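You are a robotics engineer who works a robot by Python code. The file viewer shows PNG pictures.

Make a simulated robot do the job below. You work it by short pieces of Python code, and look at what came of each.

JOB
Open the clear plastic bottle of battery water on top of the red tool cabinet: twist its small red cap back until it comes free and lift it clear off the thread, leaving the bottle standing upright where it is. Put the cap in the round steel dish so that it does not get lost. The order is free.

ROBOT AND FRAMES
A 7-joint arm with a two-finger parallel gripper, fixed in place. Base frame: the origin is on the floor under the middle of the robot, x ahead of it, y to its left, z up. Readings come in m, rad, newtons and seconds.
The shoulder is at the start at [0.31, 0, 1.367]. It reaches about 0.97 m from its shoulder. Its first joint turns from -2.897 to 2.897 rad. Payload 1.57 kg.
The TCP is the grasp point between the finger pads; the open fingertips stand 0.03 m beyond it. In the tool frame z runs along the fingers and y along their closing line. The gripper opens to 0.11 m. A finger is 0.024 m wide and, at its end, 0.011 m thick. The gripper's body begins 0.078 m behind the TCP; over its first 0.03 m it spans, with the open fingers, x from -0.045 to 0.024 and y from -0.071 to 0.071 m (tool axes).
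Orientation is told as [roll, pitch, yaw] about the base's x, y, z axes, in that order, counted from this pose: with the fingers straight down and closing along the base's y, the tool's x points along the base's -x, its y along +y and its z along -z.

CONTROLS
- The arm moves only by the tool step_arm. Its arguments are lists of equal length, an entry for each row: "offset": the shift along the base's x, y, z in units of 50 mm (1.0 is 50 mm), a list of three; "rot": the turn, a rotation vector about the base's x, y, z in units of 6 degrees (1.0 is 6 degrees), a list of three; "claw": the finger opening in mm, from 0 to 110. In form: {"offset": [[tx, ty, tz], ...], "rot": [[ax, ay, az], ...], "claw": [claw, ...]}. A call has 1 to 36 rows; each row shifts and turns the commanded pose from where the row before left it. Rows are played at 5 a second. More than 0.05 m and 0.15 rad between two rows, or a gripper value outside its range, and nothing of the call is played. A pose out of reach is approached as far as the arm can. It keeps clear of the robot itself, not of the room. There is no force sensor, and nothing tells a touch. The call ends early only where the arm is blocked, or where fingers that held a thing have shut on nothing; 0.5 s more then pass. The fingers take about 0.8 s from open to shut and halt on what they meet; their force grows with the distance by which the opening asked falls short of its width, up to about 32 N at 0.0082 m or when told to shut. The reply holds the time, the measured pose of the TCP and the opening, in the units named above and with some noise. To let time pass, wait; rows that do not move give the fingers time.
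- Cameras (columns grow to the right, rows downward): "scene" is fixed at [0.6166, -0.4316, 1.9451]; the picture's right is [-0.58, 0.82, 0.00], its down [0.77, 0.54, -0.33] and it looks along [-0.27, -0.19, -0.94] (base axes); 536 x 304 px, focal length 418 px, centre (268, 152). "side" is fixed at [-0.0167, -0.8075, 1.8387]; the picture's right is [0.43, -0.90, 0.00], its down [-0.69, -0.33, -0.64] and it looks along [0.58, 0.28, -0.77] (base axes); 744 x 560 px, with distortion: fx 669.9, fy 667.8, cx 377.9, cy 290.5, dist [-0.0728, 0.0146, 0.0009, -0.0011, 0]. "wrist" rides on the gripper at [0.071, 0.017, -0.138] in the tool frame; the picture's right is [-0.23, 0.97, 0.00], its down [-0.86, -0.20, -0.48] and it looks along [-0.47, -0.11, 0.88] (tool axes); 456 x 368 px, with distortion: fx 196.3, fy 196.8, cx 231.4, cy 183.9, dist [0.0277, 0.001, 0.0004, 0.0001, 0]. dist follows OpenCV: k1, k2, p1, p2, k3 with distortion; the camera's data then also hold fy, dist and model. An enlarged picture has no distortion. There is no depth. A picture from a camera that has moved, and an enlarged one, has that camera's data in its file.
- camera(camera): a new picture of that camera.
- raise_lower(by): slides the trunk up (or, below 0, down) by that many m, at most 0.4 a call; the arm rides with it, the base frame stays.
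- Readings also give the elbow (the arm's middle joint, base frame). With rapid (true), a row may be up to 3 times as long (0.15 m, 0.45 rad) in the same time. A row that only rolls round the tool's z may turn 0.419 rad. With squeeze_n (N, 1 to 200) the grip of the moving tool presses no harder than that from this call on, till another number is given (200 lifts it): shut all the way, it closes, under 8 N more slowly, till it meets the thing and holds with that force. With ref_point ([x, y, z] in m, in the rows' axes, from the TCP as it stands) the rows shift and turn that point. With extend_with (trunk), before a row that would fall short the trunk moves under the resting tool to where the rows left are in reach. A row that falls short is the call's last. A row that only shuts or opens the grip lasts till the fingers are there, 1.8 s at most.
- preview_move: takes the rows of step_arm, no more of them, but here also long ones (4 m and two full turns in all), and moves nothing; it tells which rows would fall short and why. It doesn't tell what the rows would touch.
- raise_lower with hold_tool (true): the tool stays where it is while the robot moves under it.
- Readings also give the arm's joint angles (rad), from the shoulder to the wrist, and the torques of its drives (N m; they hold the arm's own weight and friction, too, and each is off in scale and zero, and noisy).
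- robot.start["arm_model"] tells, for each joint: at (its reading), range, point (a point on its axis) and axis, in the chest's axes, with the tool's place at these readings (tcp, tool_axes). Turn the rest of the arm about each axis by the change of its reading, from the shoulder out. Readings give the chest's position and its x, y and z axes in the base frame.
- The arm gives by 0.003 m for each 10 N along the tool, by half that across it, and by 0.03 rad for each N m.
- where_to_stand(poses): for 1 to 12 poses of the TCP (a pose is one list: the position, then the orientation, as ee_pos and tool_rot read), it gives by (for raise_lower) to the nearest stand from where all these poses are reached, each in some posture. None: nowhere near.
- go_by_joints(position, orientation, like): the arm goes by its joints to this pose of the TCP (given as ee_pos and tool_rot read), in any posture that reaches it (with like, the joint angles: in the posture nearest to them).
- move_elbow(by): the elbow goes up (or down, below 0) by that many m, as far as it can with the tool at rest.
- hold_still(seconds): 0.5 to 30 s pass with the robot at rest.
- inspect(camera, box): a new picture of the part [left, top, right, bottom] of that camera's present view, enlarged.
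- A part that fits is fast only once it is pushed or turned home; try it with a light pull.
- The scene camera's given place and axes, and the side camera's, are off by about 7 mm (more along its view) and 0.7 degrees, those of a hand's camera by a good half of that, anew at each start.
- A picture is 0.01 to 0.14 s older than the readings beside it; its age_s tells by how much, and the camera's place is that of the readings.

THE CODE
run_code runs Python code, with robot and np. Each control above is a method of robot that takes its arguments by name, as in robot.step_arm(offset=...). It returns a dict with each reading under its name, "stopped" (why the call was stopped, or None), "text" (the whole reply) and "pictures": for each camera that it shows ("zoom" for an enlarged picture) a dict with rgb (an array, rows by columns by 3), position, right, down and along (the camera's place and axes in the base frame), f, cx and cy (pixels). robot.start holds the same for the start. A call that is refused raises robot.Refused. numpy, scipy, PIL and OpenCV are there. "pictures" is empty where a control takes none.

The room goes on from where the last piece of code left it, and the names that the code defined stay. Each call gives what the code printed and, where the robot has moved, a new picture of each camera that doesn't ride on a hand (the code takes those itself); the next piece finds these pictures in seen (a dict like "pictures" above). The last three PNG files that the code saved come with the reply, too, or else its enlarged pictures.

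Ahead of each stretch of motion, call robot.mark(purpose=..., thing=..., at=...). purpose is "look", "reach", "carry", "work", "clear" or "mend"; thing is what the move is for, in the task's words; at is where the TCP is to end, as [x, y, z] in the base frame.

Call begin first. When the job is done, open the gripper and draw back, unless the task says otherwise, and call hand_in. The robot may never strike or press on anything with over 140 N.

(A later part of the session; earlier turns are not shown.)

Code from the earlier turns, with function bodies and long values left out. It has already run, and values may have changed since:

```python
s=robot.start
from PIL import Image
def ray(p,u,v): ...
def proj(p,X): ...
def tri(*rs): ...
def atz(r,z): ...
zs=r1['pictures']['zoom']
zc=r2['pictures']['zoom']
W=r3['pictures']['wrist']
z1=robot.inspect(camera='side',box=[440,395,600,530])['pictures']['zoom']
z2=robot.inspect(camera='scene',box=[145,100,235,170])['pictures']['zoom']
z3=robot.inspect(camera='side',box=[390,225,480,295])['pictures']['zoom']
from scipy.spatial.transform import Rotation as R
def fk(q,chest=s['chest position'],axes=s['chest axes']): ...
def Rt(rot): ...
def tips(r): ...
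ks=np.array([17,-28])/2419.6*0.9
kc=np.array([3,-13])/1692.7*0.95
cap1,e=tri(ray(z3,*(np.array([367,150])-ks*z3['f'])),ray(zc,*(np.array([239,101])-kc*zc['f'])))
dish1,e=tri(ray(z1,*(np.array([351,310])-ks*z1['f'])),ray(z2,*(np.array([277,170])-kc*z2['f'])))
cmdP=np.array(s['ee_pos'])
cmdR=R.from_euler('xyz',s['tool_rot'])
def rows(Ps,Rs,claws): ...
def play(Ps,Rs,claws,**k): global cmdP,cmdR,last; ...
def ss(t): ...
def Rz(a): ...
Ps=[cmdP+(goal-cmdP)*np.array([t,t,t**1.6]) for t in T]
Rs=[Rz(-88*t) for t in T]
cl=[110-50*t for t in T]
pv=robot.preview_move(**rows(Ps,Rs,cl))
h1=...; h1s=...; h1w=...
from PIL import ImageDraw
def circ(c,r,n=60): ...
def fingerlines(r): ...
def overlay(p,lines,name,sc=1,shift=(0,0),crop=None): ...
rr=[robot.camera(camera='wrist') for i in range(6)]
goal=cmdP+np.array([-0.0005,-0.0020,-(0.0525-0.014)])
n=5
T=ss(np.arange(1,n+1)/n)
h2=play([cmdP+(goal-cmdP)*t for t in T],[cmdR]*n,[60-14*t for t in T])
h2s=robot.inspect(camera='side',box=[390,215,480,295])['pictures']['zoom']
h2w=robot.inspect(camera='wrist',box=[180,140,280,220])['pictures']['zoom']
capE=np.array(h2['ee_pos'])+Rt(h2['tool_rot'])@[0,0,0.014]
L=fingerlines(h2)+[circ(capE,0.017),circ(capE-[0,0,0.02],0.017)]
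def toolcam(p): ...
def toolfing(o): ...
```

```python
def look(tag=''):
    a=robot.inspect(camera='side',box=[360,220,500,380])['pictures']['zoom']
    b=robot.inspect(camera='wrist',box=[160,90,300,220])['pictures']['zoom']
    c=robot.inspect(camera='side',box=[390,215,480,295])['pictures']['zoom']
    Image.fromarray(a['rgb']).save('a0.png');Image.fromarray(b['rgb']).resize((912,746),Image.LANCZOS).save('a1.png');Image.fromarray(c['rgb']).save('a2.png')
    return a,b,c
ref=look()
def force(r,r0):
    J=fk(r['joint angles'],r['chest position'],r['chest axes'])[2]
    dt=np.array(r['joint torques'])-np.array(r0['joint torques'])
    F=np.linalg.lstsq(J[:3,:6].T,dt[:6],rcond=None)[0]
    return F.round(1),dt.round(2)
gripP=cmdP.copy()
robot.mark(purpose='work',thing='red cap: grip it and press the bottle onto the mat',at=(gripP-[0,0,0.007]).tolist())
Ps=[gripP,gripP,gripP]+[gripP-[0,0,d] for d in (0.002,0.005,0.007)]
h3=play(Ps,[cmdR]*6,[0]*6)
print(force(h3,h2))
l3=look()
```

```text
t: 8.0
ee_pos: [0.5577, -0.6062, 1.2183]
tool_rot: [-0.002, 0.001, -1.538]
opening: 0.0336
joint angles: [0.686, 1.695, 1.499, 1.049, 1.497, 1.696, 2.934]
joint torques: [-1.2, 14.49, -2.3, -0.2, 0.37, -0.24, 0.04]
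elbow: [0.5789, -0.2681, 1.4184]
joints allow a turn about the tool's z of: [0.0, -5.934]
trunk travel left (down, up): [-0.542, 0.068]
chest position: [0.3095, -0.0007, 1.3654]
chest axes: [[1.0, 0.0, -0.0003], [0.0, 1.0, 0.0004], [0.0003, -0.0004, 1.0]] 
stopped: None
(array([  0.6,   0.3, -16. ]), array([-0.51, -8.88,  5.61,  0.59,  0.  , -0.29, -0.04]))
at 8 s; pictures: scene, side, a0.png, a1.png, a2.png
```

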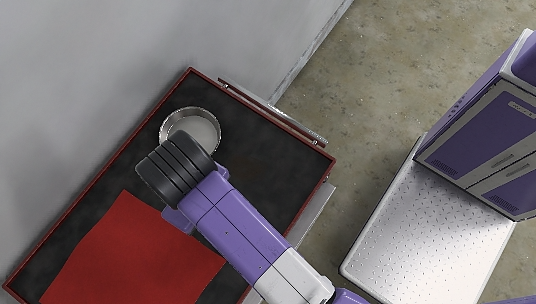

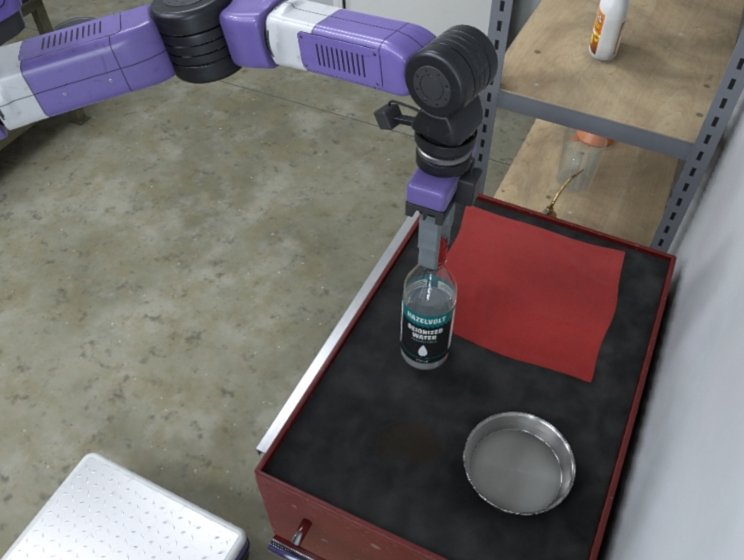

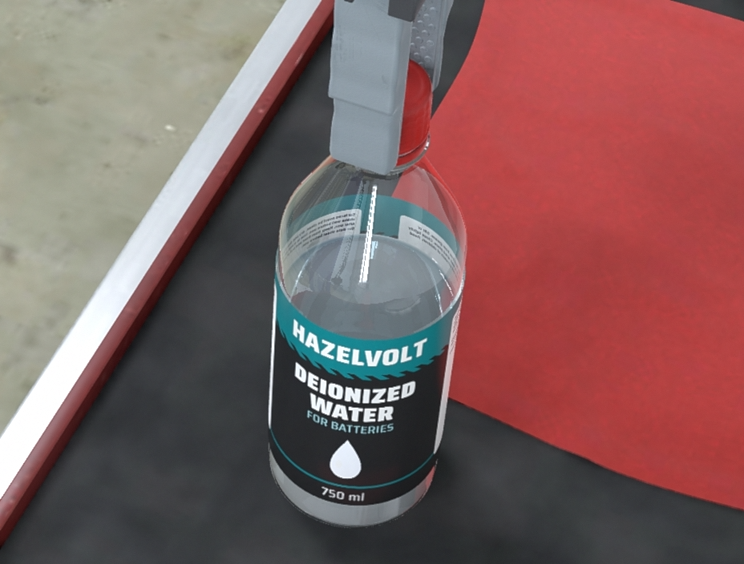

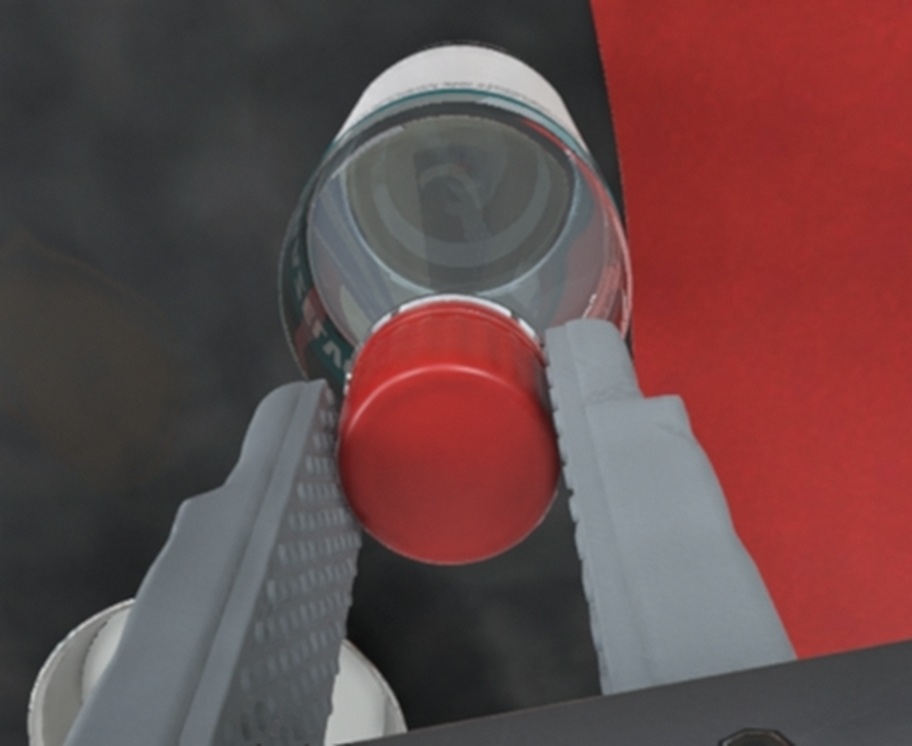

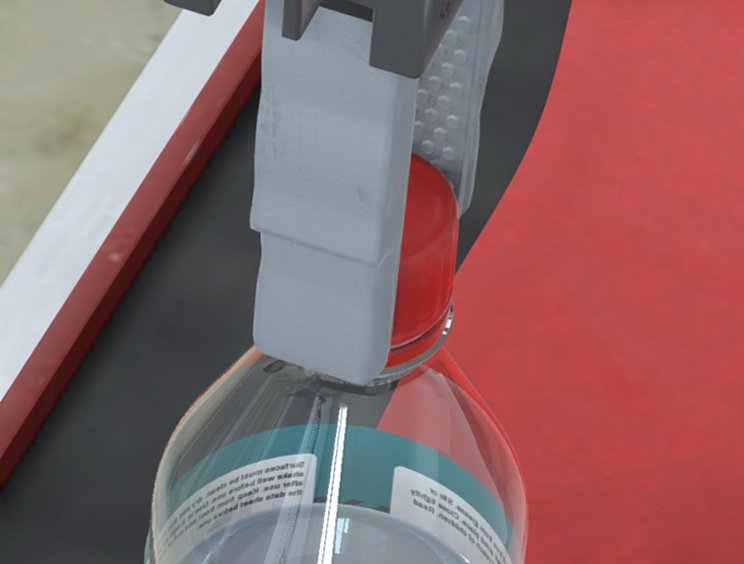

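```python
robot.mark(purpose='work',thing='red cap: twist it back',at=(gripP-[0,0,0.009]).tolist())
yaw=-88
A=[0.5,4,9,15,20]
h4=play([gripP-[0,0,0.009]]*5,[Rz(yaw+a) for a in A],[0]*5);yaw+=20
print(force(h4,h2))
l4=look()
```

```text
t: 9.5
ee_pos: [0.5578, -0.6057, 1.2183]
tool_rot: [0.001, -0.002, -1.191]
opening: 0.0336
joint angles: [0.682, 1.7, 1.508, 1.058, 1.492, 1.688, 2.585]
joint torques: [-0.85, 13.05, -2.29, -0.71, 0.29, 0.01, -0.13]
elbow: [0.5795, -0.2693, 1.4181]
joints allow a turn about the tool's z of: [0.349, -5.585]
trunk travel left (down, up): [-0.542, 0.068]
chest position: [0.3095, -0.0006, 1.3651]
chest axes: [[1.0, 0.0001, -0.0003], [-0.0001, 1.0, 0.0003], [0.0003, -0.0003, 1.0]] 
stopped: None
(array([  0.4,  -0.3, -18.1]), array([ -0.16, -10.32,   5.62,   0.08,  -0.08,  -0.04,  -0.21]))
at 9 s; pictures: scene, side, a0.png, a1.png, a2.png
```

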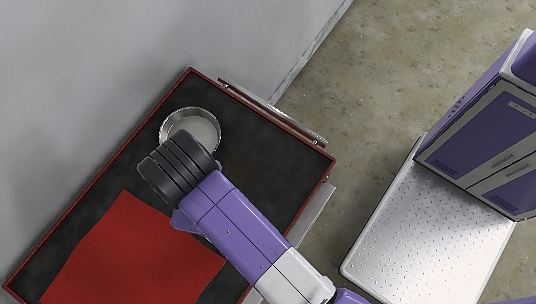

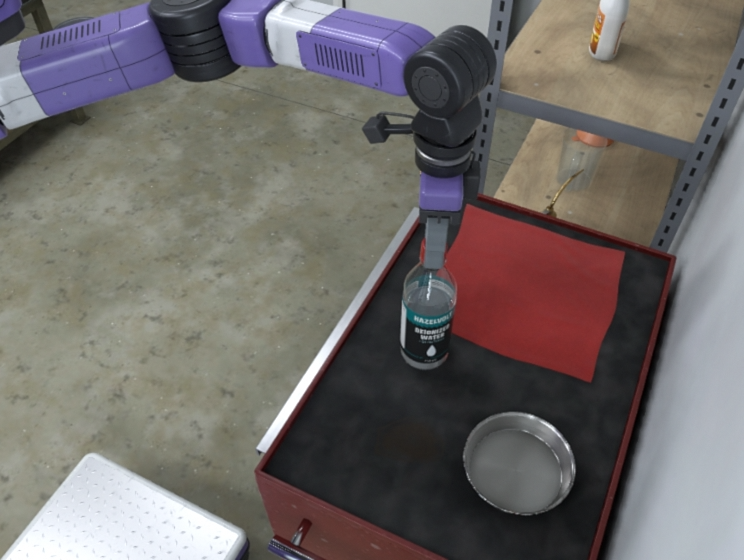

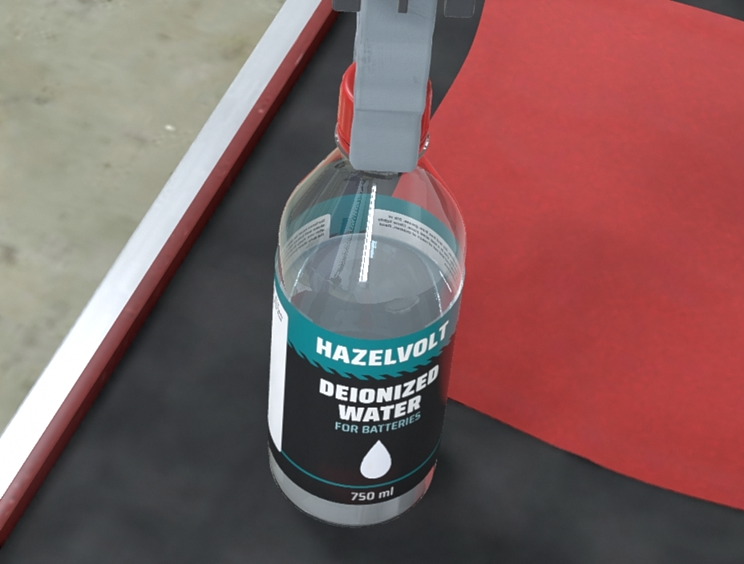

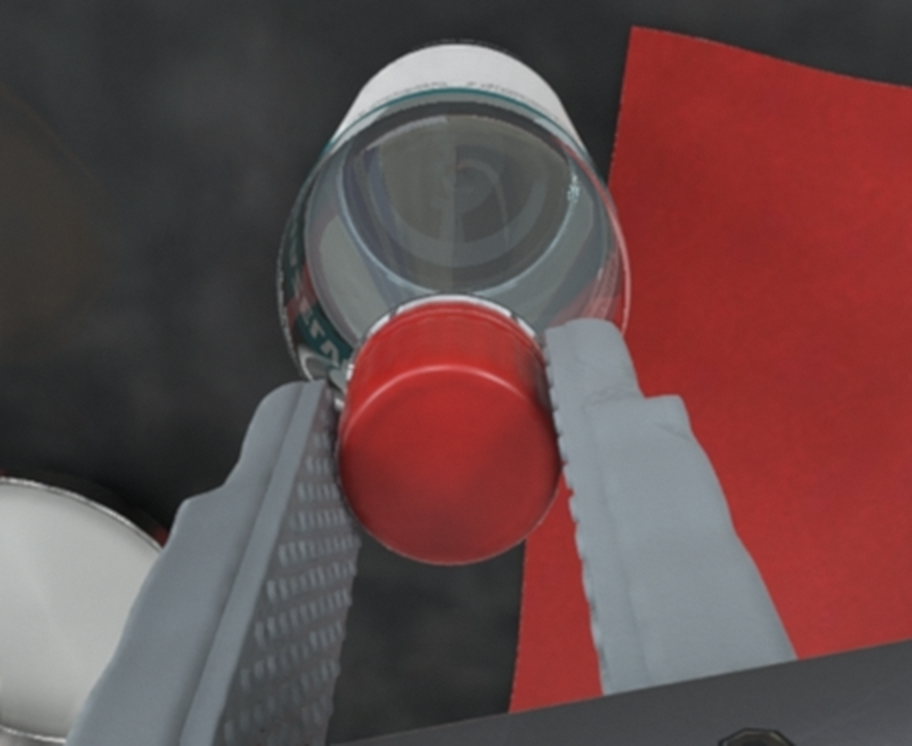

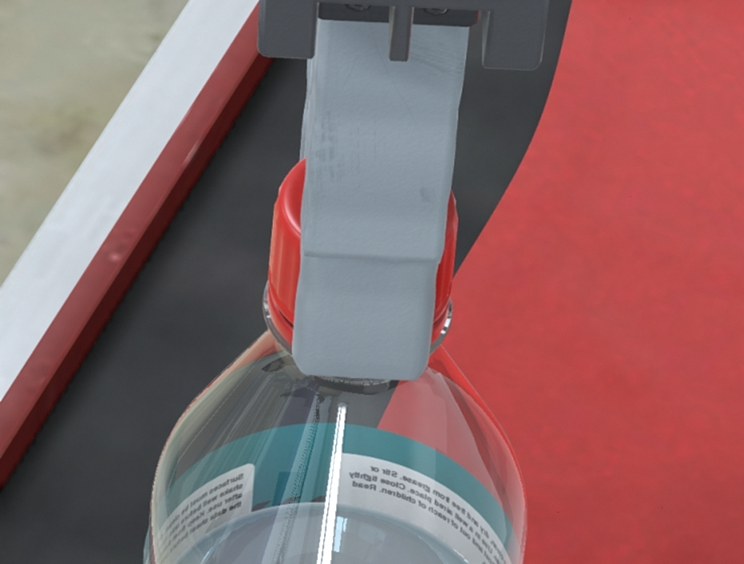

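```python
robot.mark(purpose='work',thing='red cap: press the bottle harder onto the mat',at=(gripP-[0,0,0.018]).tolist())
h5=play([gripP-[0,0,d] for d in (0.012,0.015,0.018)],[Rz(yaw)]*3,[0]*3)
print(force(h5,h2))
for h in (h2,h3,h4,h5): print(fk(h['joint angles'])[0].round(4))
l5=look()
```

```text
t: 10.2
ee_pos: [0.558, -0.6057, 1.2184]
tool_rot: [0.005, -0.007, -1.191]
opening: 0.0336
joint angles: [0.684, 1.698, 1.51, 1.059, 1.496, 1.686, 2.583]
joint torques: [-0.31, 2.83, 3.72, 0.34, 0.09, -0.37, -0.13]
elbow: [0.5795, -0.2693, 1.4181]
joints allow a turn about the tool's z of: [0.349, -5.585]
trunk travel left (down, up): [-0.542, 0.068]
chest position: [0.3098, -0.0006, 1.3666]
chest axes: [[1.0, 0.0, 0.0], [0.0, 1.0, -0.0003], [0.0, 0.0003, 1.0]] 
stopped: None
(array([ -0.3,  -0.6, -36.3]), array([  0.38, -20.54,  11.63,   1.13,  -0.28,  -0.42,  -0.21]))
[ 0.558  -0.6056  1.2176]
[ 0.5589 -0.6055  1.2177]
[ 0.5591 -0.6051  1.2175]
[ 0.5586 -0.6057  1.2158]
at 10 s; pictures: scene, side, a0.png, a1.png, a2.png
```

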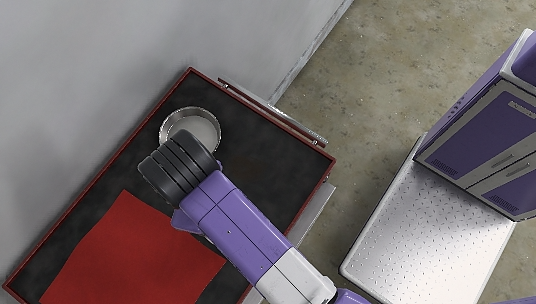

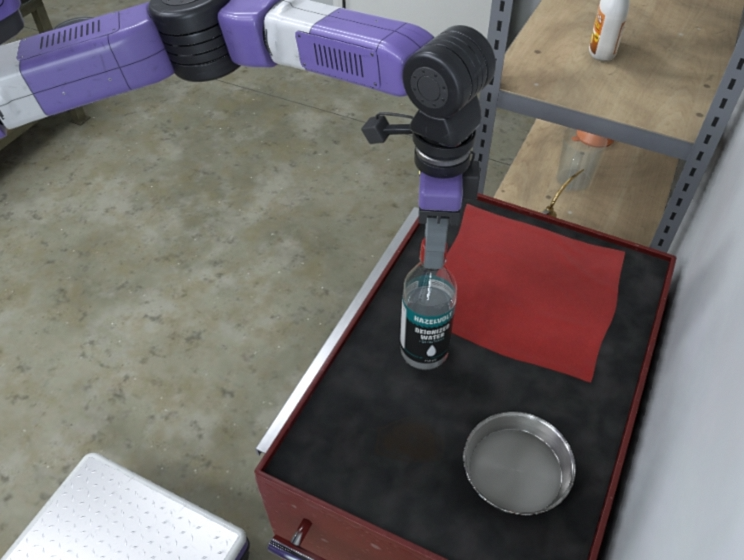

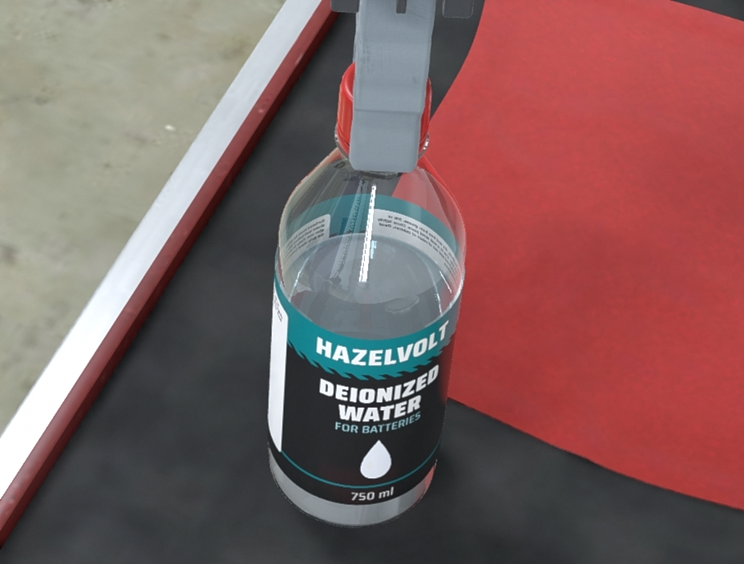

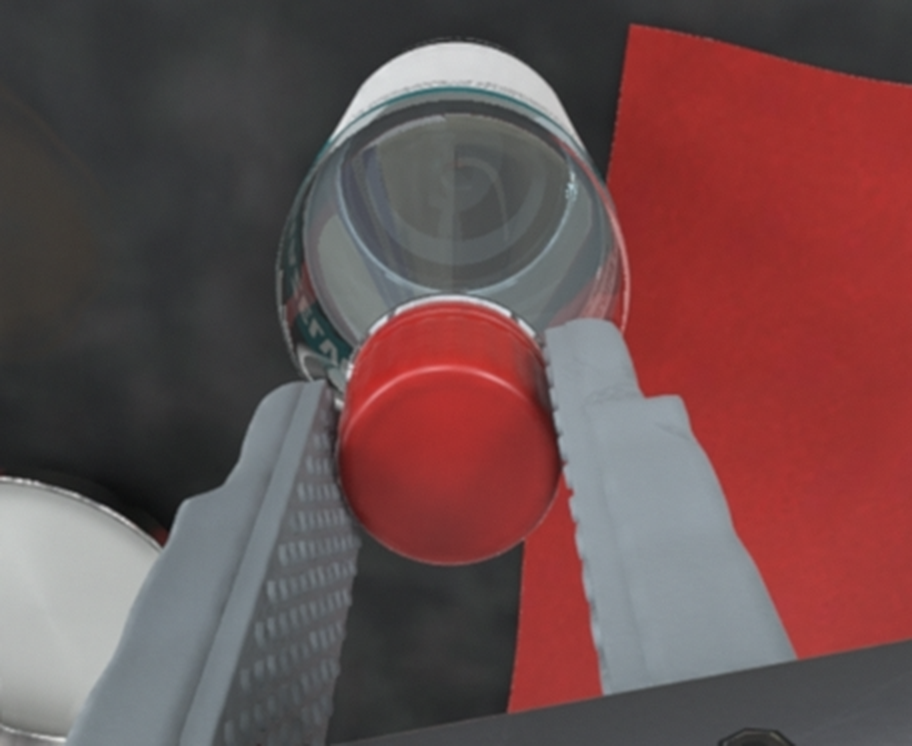

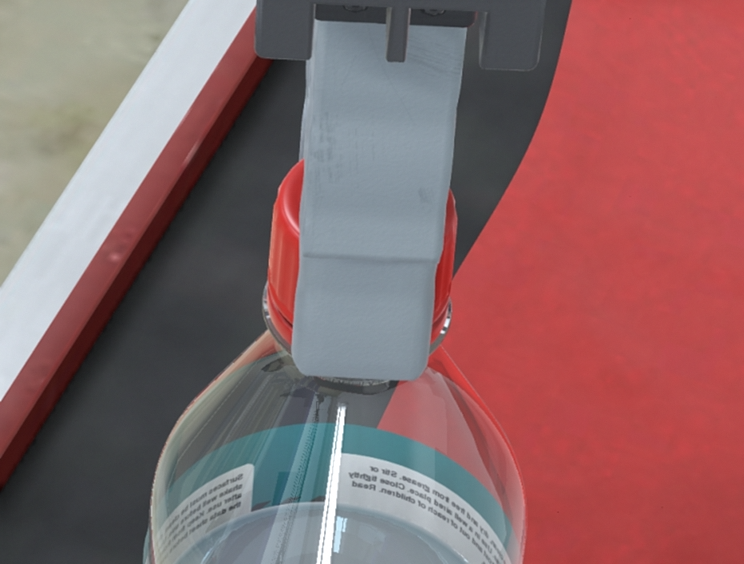

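```python
robot.mark(purpose='work',thing='red cap: twist it back',at=(gripP-[0,0,0.020]).tolist())
A=[1,4,8]
h6=play([gripP-[0,0,0.020]]*3,[Rz(yaw+a) for a in A],[0]*3);yaw+=8
print(force(h6,h2))
l6=look()
```

```text
t: 11.1
ee_pos: [0.5575, -0.6057, 1.2183]
tool_rot: [-0.002, -0.004, -1.061]
opening: 0.0336
joint angles: [0.682, 1.698, 1.51, 1.058, 1.491, 1.682, 2.456]
joint torques: [-0.36, 1.76, 5.04, -0.7, 0.43, -0.73, -0.3]
elbow: [0.5805, -0.2675, 1.4182]
joints allow a turn about the tool's z of: [0.524, -5.411]
trunk travel left (down, up): [-0.542, 0.068]
chest position: [0.3097, -0.0003, 1.3664]
chest axes: [[1.0, 0.0, 0.0001], [0.0, 1.0, -0.0005], [-0.0001, 0.0005, 1.0]] 
stopped: None
(array([  1.4,  -3.4, -39.3]), array([  0.33, -21.61,  12.95,   0.09,   0.06,  -0.78,  -0.38]))
at 11 s; pictures: scene, side, a0.png, a1.png, a2.png
```

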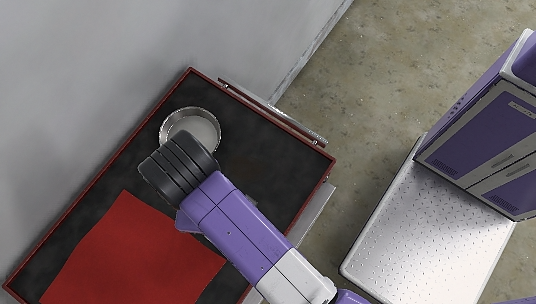

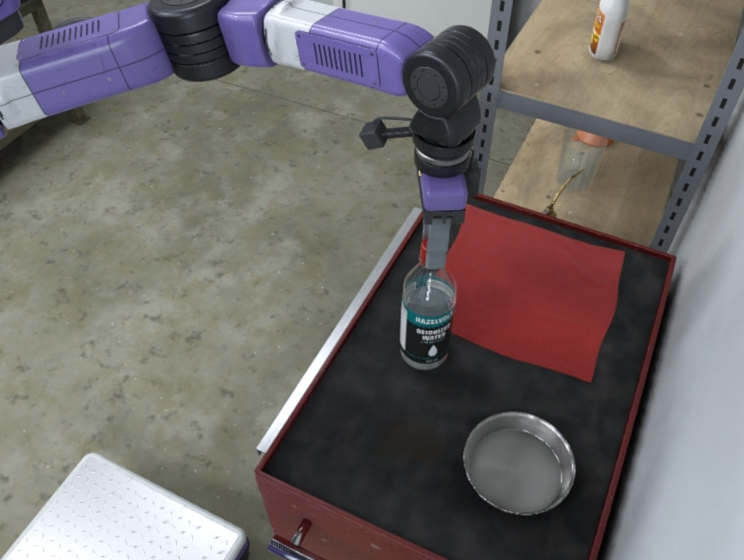

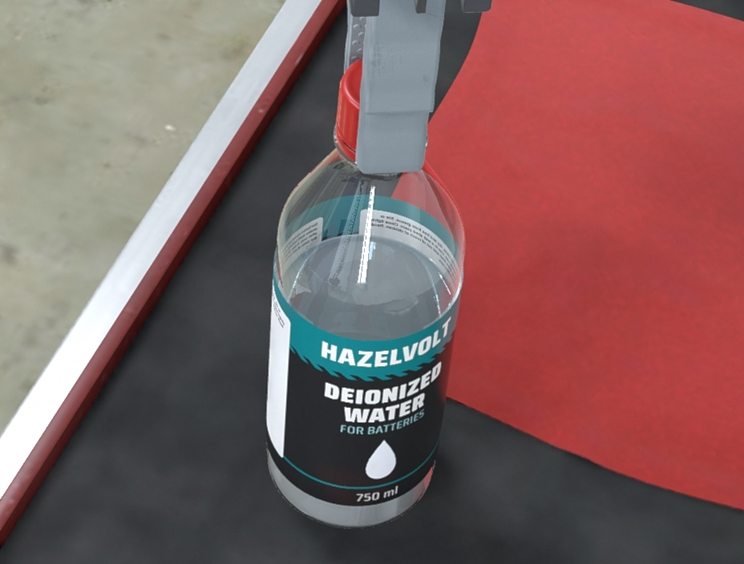

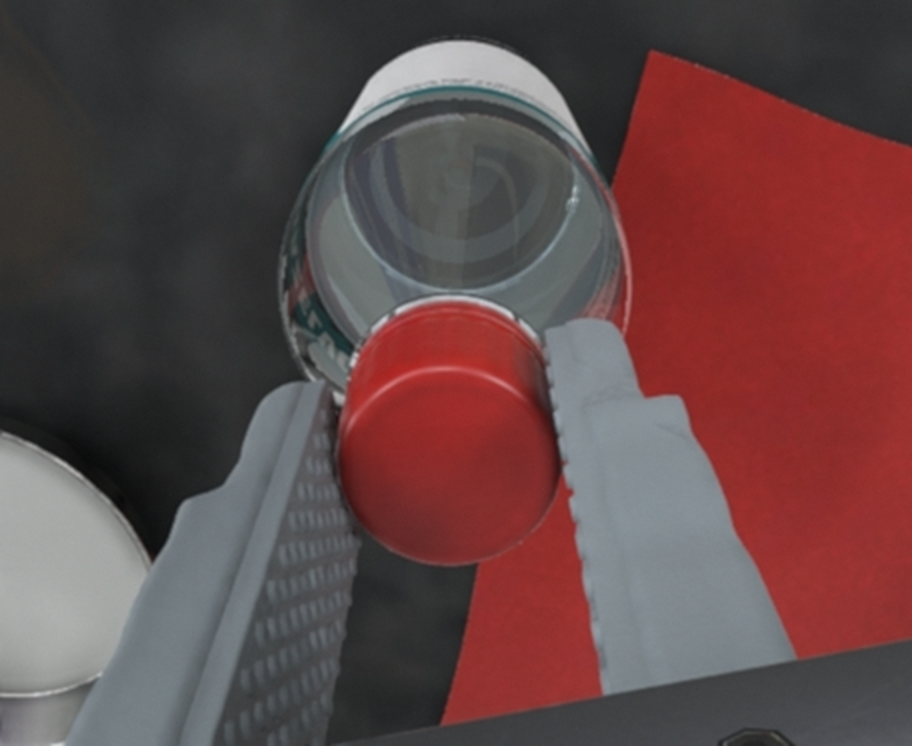

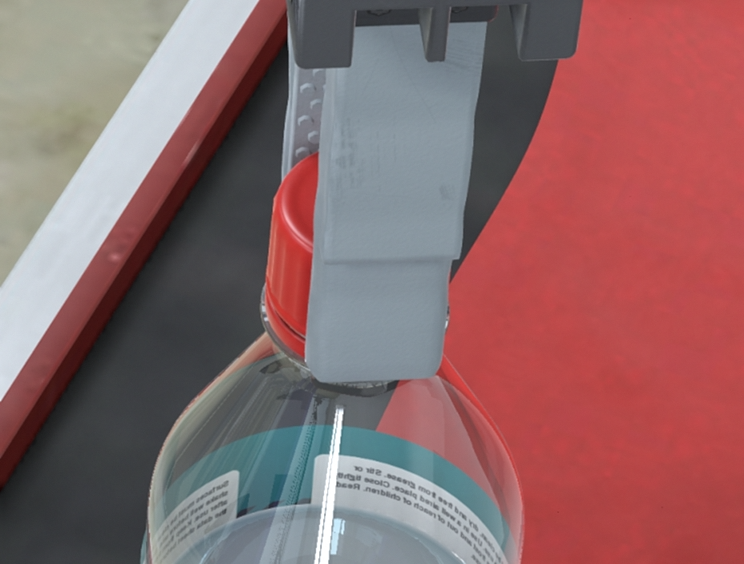

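```python
from scipy.ndimage import map_coordinates,gaussian_filter
from scipy.optimize import minimize
# work in the side camera's own (uncorrected) frame
cS=atz(ray(z3,367,150),1.2085);print(cS)
zfloor=None
L=[circ([cS[0],cS[1],z],0.0375) for z in (1.09,1.0,0.975)]+[circ(cS,0.017)]
overlay(zs,L,'a0.png',1)
az0=np.arctan2(*(zs['position']-cS)[[1,0]])
def unwrap(p,c,da,rad=0.0375,zr=(1.0,1.09),ar=(-45,35)):
    a=np.radians(np.arange(ar[0],ar[1],0.5)+da)+az0;z=np.arange(zr[1],zr[0],-0.0005)
    AA,ZZ=np.meshgrid(a,z)
    X=np.stack([c[0]+rad*np.cos(AA),c[1]+rad*np.sin(AA),ZZ],-1).reshape(-1,3)
    uv=proj(p,X);g=gaussian_filter(p['rgb'].astype(float).mean(2),0.8)
    return map_coordinates(g,[uv[:,1],uv[:,0]],order=1).reshape(AA.shape)
U0=unwrap(zs,cS,0)
def ncc(a,b):
    a=a-a.mean();b=b-b.mean();return (a*b).sum()/np.sqrt((a*a).sum()*(b*b).sum())
def bottle(p):
    As=np.arange(-40,50,1.);a=As[np.argmax([ncc(U0,unwrap(p,cS,a)) for a in As])]
    r=minimize(lambda x:-ncc(U0,unwrap(p,cS+[x[1]/1000,x[2]/1000,0],x[0])),[a,0,0],method='Powell')
    return r.x.round(2),round(-r.fun,3)
for l in (l3,l4,l5,l6): print(bottle(l[0]))
```

```text
[ 0.5657563  -0.60913008  1.2085    ]
(array([-0.26, -0.31, -0.09]), np.float64(0.999))
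(array([ 1.98e+01,  2.00e-02, -1.00e-02]), np.float64(0.996))
(array([ 1.981e+01,  0.000e+00, -1.000e-02]), np.float64(0.996))
(array([23.99, -0.68,  0.15]), np.float64(0.995))
at 11 s; pictures: a0.png
```

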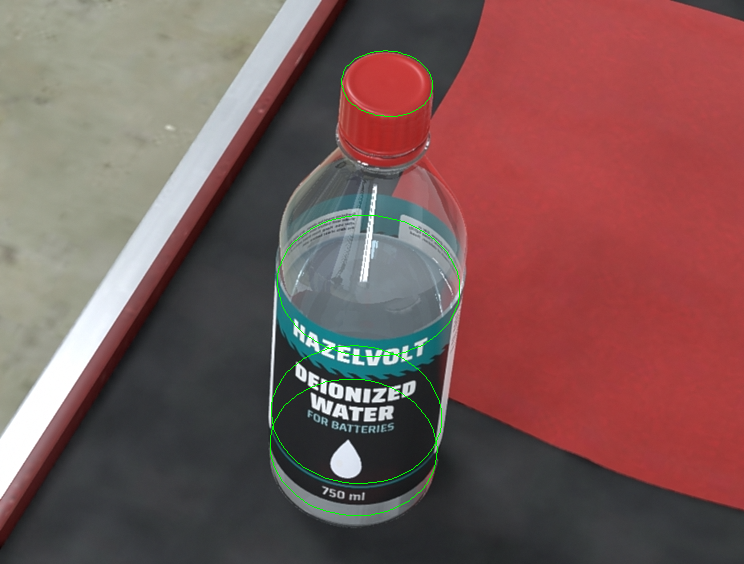

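```python
robot.mark(purpose='work',thing='red cap: twist it back while pressing the bottle down',at=(gripP-[0,0,0.029]).tolist())
D=[0.024,0.028,0.029,0.029,0.029,0.029];A=[0,0,1,4,7,10]
h7=play([gripP-[0,0,d] for d in D],[Rz(yaw+a) for a in A],[0]*6);yaw+=10
print(force(h7,h2),np.radians(yaw))
l7=look();print(bottle(l7[0]))
```

```text
t: 12.6
ee_pos: [0.5569, -0.6055, 1.2124]
tool_rot: [-0.008, -0.014, -0.892]
opening: 0.0336
joint angles: [0.674, 1.695, 1.515, 1.077, 1.494, 1.665, 2.276]
joint torques: [-1.21, -3.61, 8.28, 0.04, 0.21, -0.27, -0.38]
elbow: [0.583, -0.2657, 1.4154]
joints allow a turn about the tool's z of: [0.698, -5.236]
trunk travel left (down, up): [-0.542, 0.068]
chest position: [0.3099, 0.0015, 1.3666]
chest axes: [[1.0, 0.0, 0.0002], [0.0, 1.0, -0.0008], [-0.0002, 0.0008, 1.0]] 
stopped: None
(array([  1.3,  -0.8, -48.3]), array([ -0.52, -26.98,  16.19,   0.83,  -0.16,  -0.32,  -0.46])) -0.8726646259971648
(array([25.51, -1.06, -0.33]), np.float64(0.994))
at 13 s; pictures: scene, side, a0.png, a1.png, a2.png
```

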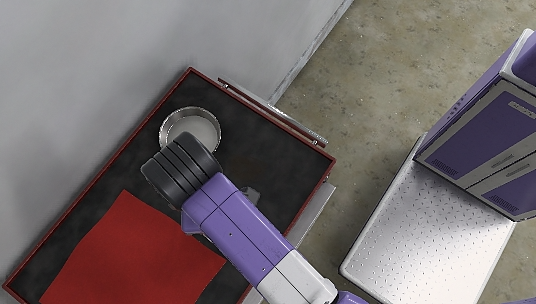

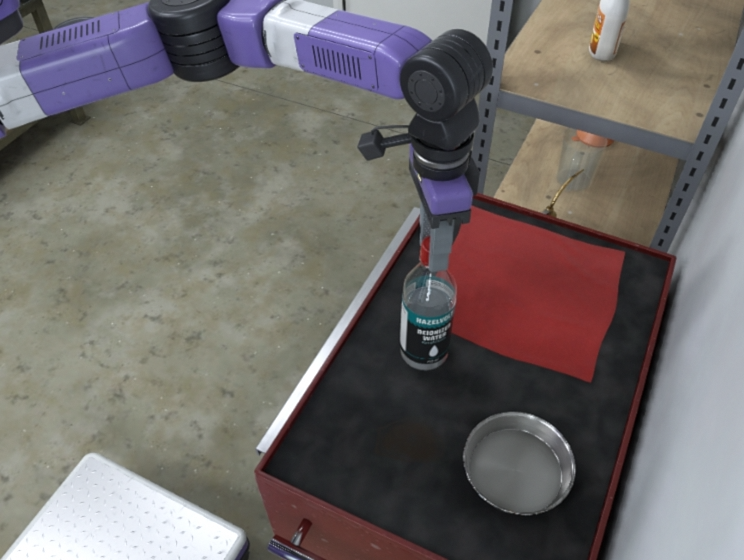

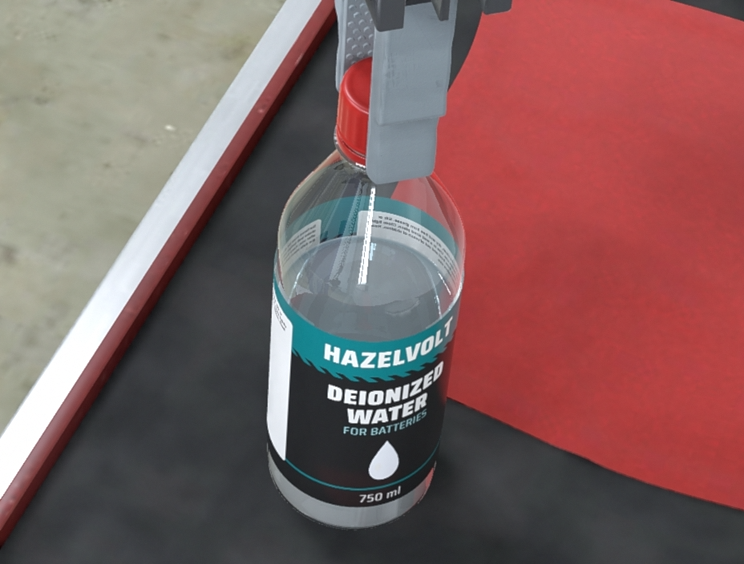

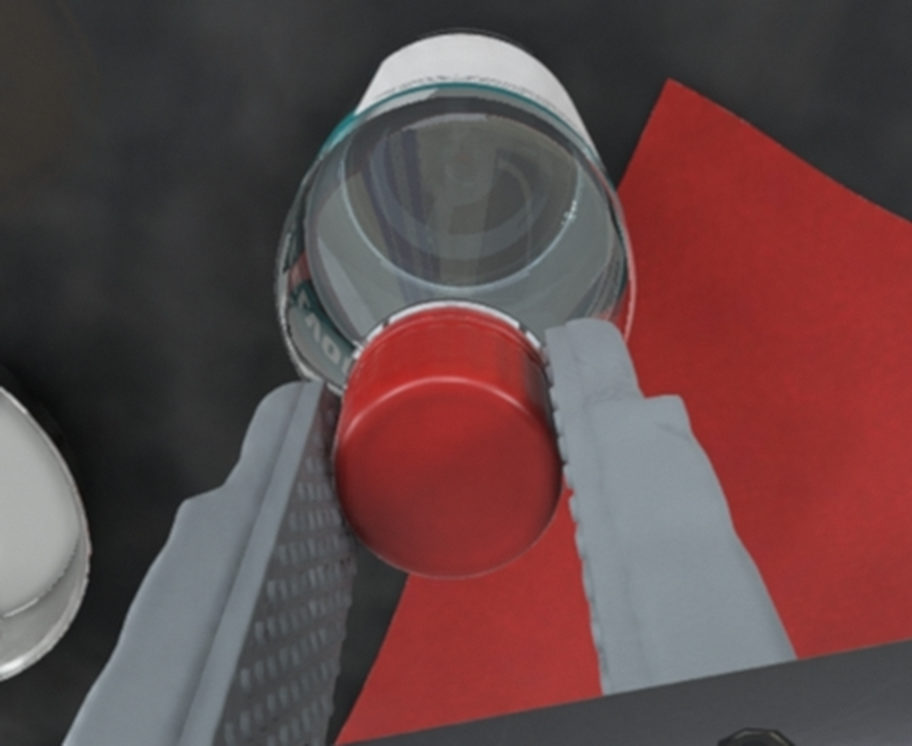

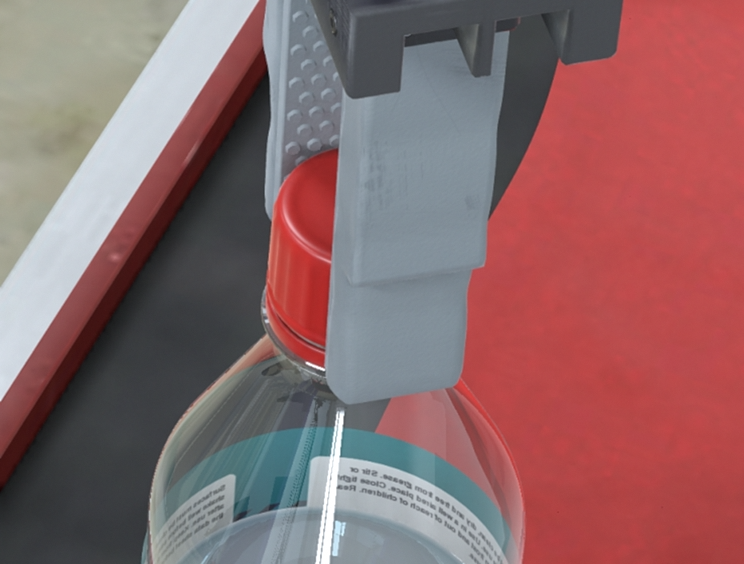

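```python
def capstrip(p,c,zr=(1.2085-0.019,1.2085-0.002),ar=(-100,100)):
    a=np.radians(np.arange(ar[0],ar[1],0.25))+az0;z=np.arange(zr[1],zr[0],-0.0002)
    AA,ZZ=np.meshgrid(a,z)
    X=np.stack([c[0]+0.0169*np.cos(AA),c[1]+0.0169*np.sin(AA),ZZ],-1).reshape(-1,3)
    uv=proj(p,X);g=p['rgb'].astype(float).sum(2)
    U=map_coordinates(g,[uv[:,1],uv[:,0]],order=1).reshape(AA.shape)
    U=gaussian_filter(U,(6,2))-gaussian_filter(U,(6,25))
    return np.clip(128+U*14,0,255)
Image.fromarray(np.vstack([capstrip(p,cS) for p in (z3,l3[2],l4[2],l5[2],l6[2],l7[2])]).astype(np.uint8)).save('a0.png')
def enh(p,box,sc):
    g=p['rgb'].astype(float).sum(2);g=gaussian_filter(g,0.7)-gaussian_filter(g,4)
    im=Image.fromarray(np.clip(128+g*9,0,255).astype(np.uint8)).crop(box);return np.array(im.resize((im.width*sc,im.height*sc),Image.BICUBIC))
ims=[enh(l[1],(160,140,290,300),3) for l in (l3,l4,l5,l6,l7,ref)]
Image.fromarray(np.vstack([np.hstack(ims[:3]),np.hstack(ims[3:])])).save('a1.png')
w7=robot.inspect(camera='wrist',box=[192,140,268,200])['pictures']['zoom'];print(w7['f'])
Image.fromarray(w7['rgb']).resize((912,746),Image.LANCZOS).save('a2.png')
```

```text
1179.3
at 13 s; pictures: a0.png, a1.png, a2.png
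```

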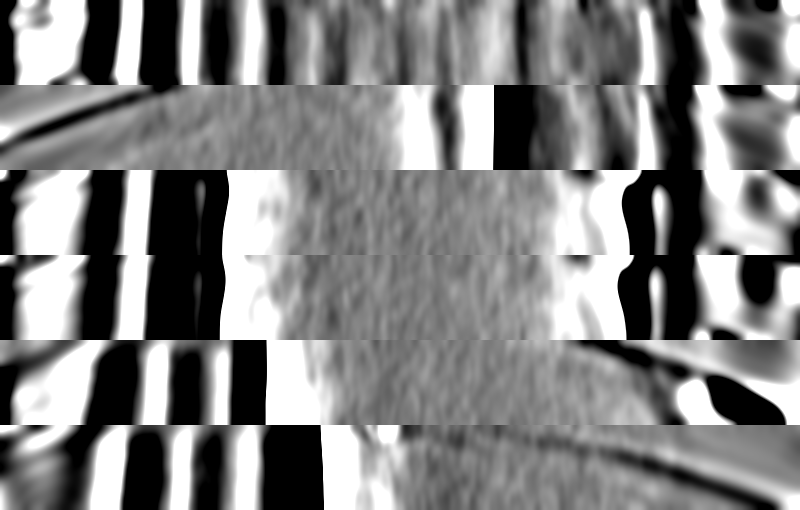

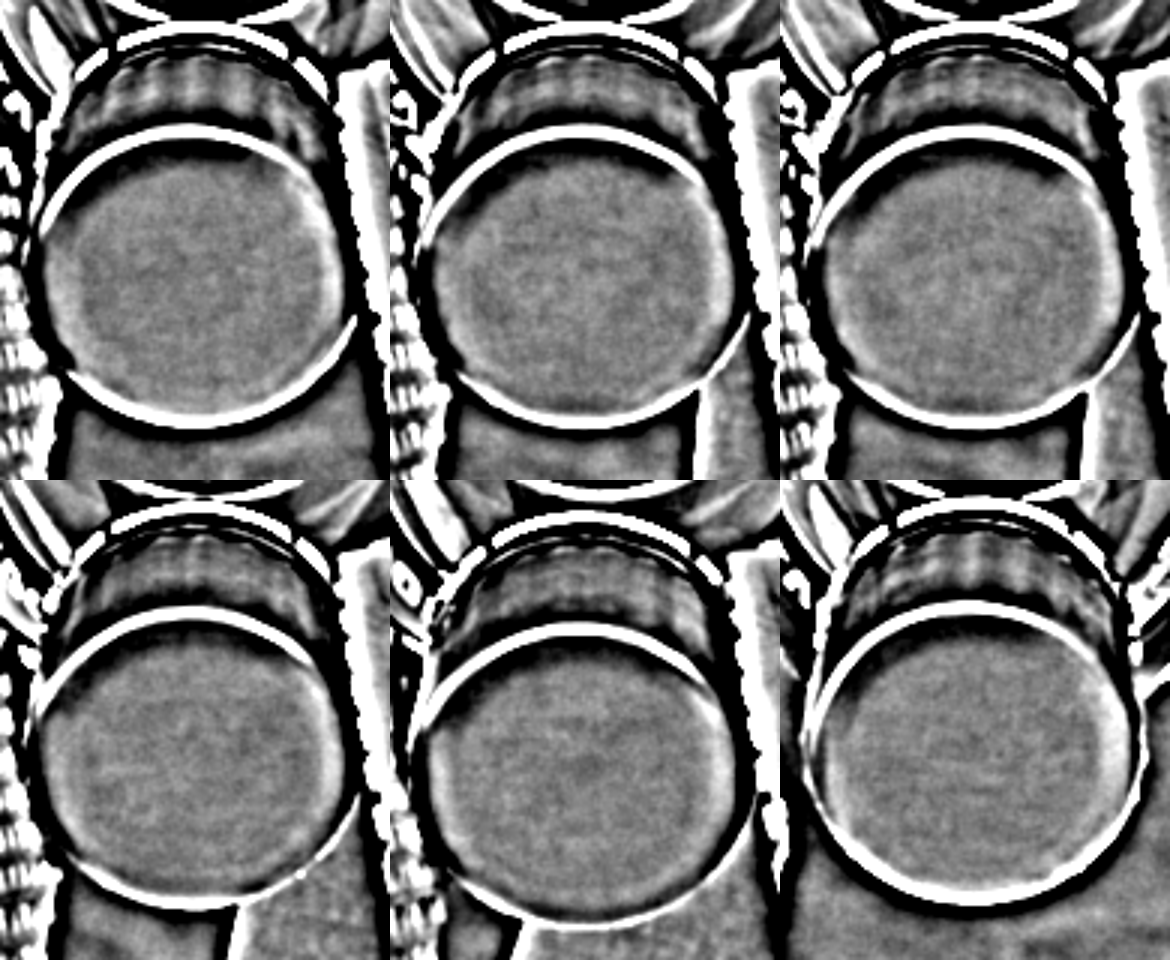

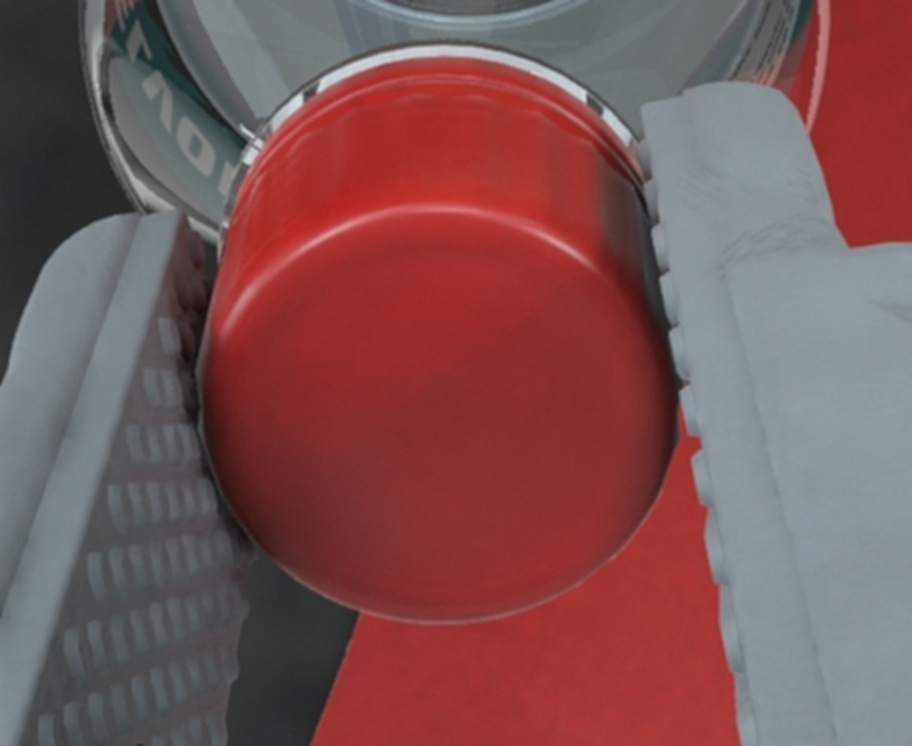

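```python
robot.mark(purpose='work',thing='red cap: twist it back while pressing the bottle down',at=(gripP-[0,0,0.028]).tolist())
A=[2,6,11,16,20]
h8=play([gripP-[0,0,0.028]]*5,[Rz(yaw+a) for a in A],[0]*5);yaw+=20
print(force(h8,h2),np.radians(yaw))
l8=look();print(bottle(l8[0]))
w8=robot.inspect(camera='wrist',box=[192,140,268,200])['pictures']['zoom']
Image.fromarray(w8['rgb']).resize((912,746),Image.LANCZOS).save('a1.png')
```

```text
t: 13.8
ee_pos: [0.5571, -0.6056, 1.2126]
tool_rot: [-0.008, -0.011, -0.535]
opening: 0.0334
joint angles: [0.675, 1.7, 1.525, 1.073, 1.487, 1.662, 1.92]
joint torques: [-0.68, -2.55, 7.4, 0.07, 0.08, -0.14, -0.09]
elbow: [0.5798, -0.2658, 1.4177]
joints allow a turn about the tool's z of: [1.047, -4.887]
trunk travel left (down, up): [-0.542, 0.068]
chest position: [0.3099, 0.0014, 1.3666]
chest axes: [[1.0, 0.0, 0.0002], [0.0, 1.0, -0.0007], [-0.0002, 0.0007, 1.0]] 
stopped: None
(array([  0.7,  -0.9, -46.2]), array([ 1.000e-02, -2.592e+01,  1.531e+01,  8.600e-01, -2.900e-01,
       -1.900e-01, -1.700e-01])) -0.5235987755982988
(array([25.75, -1.01, -0.32]), np.float64(0.994))
at 14 s; pictures: scene, side, a0.png, a2.png, a1.png
```

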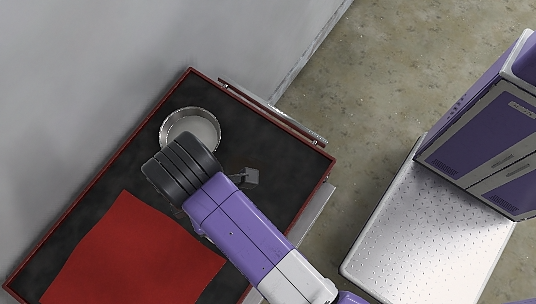

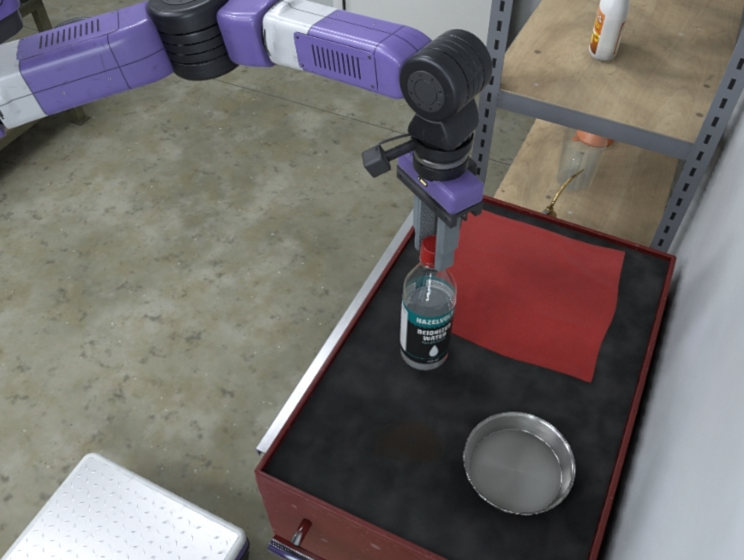

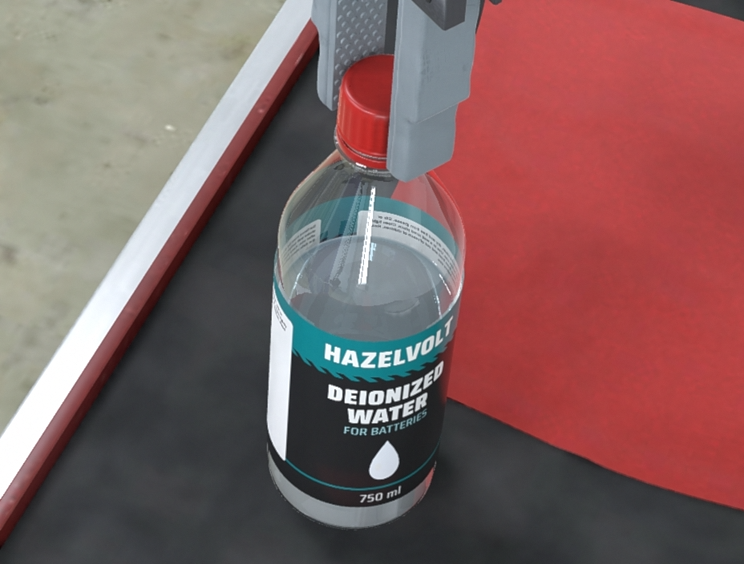

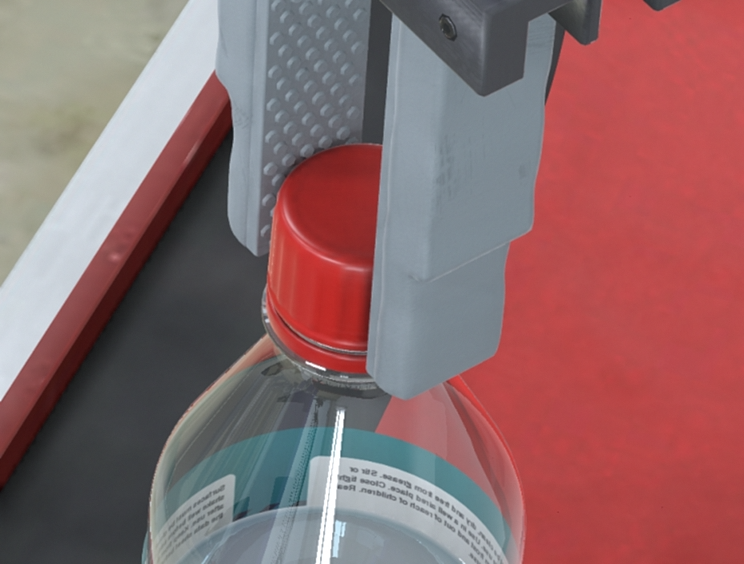

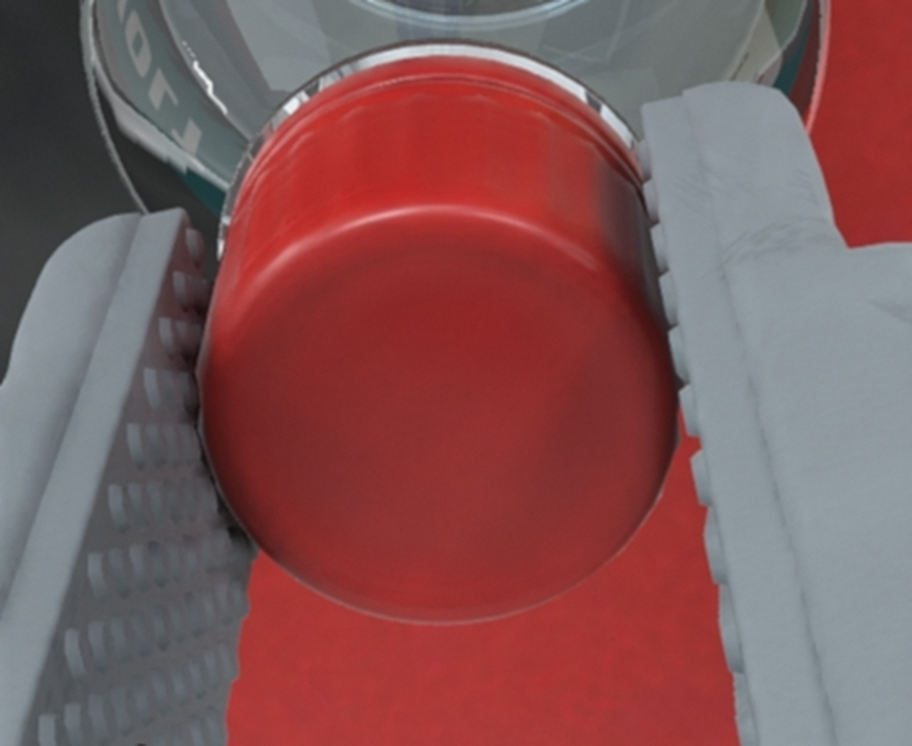

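```python
robot.mark(purpose='work',thing='red cap: unscrew it',at=(gripP-[0,0,0.014]).tolist())
dA=[3,6,8,8,8]+[14]+[20]*10+[16,10,4];A=np.cumsum(dA);print(A[-1])
D=[0.026,0.023,0.020,0.017,0.014]+[0.014]*14
args=([gripP-[0,0,d] for d in D],[Rz(yaw+a) for a in A],[0]*len(A))
pv=robot.preview_move(**rows(*args));print(pv['text'])
if pv['text'].startswith('every'):
    h9=play(*args);yaw+=A[-1]
    print(force(h9,h2),np.radians(yaw))
    l9=look();print(bottle(l9[0]))
    w9=robot.inspect(camera='wrist',box=[192,140,268,200])['pictures']['zoom']
    Image.fromarray(w9['rgb']).resize((912,746),Image.LANCZOS).save('a1.png')
```

```text
277
every row is in reach
t: 17.9
ee_pos: [0.5574, -0.6048, 1.2161]
tool_rot: [-0.001, -0.009, -1.979]
opening: 0.0334
joint angles: [0.684, 1.794, 1.689, 1.059, 1.314, 1.573, -2.894]
joint torques: [-1.15, 9.75, 0.91, -0.34, 0.89, -0.48, -0.03]
elbow: [0.5735, -0.2673, 1.4457]
joints allow a turn about the tool's z of: [5.934, -0.175]
trunk travel left (down, up): [-0.542, 0.068]
chest position: [0.3102, 0.0, 1.3662]
chest axes: [[1.0, 0.0, -0.0001], [0.0, 1.0, -0.0001], [0.0001, 0.0001, 1.0]] 
stopped: None
(array([  3.1,  -3.5, -25.6]), array([ -0.46, -13.62,   8.82,   0.45,   0.52,  -0.53,  -0.11])) 4.310963252425994
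(array([26.07, -1.01, -0.5 ]), np.float64(0.994))
at 18 s; pictures: scene, side, a0.png, a2.png, a1.png
```

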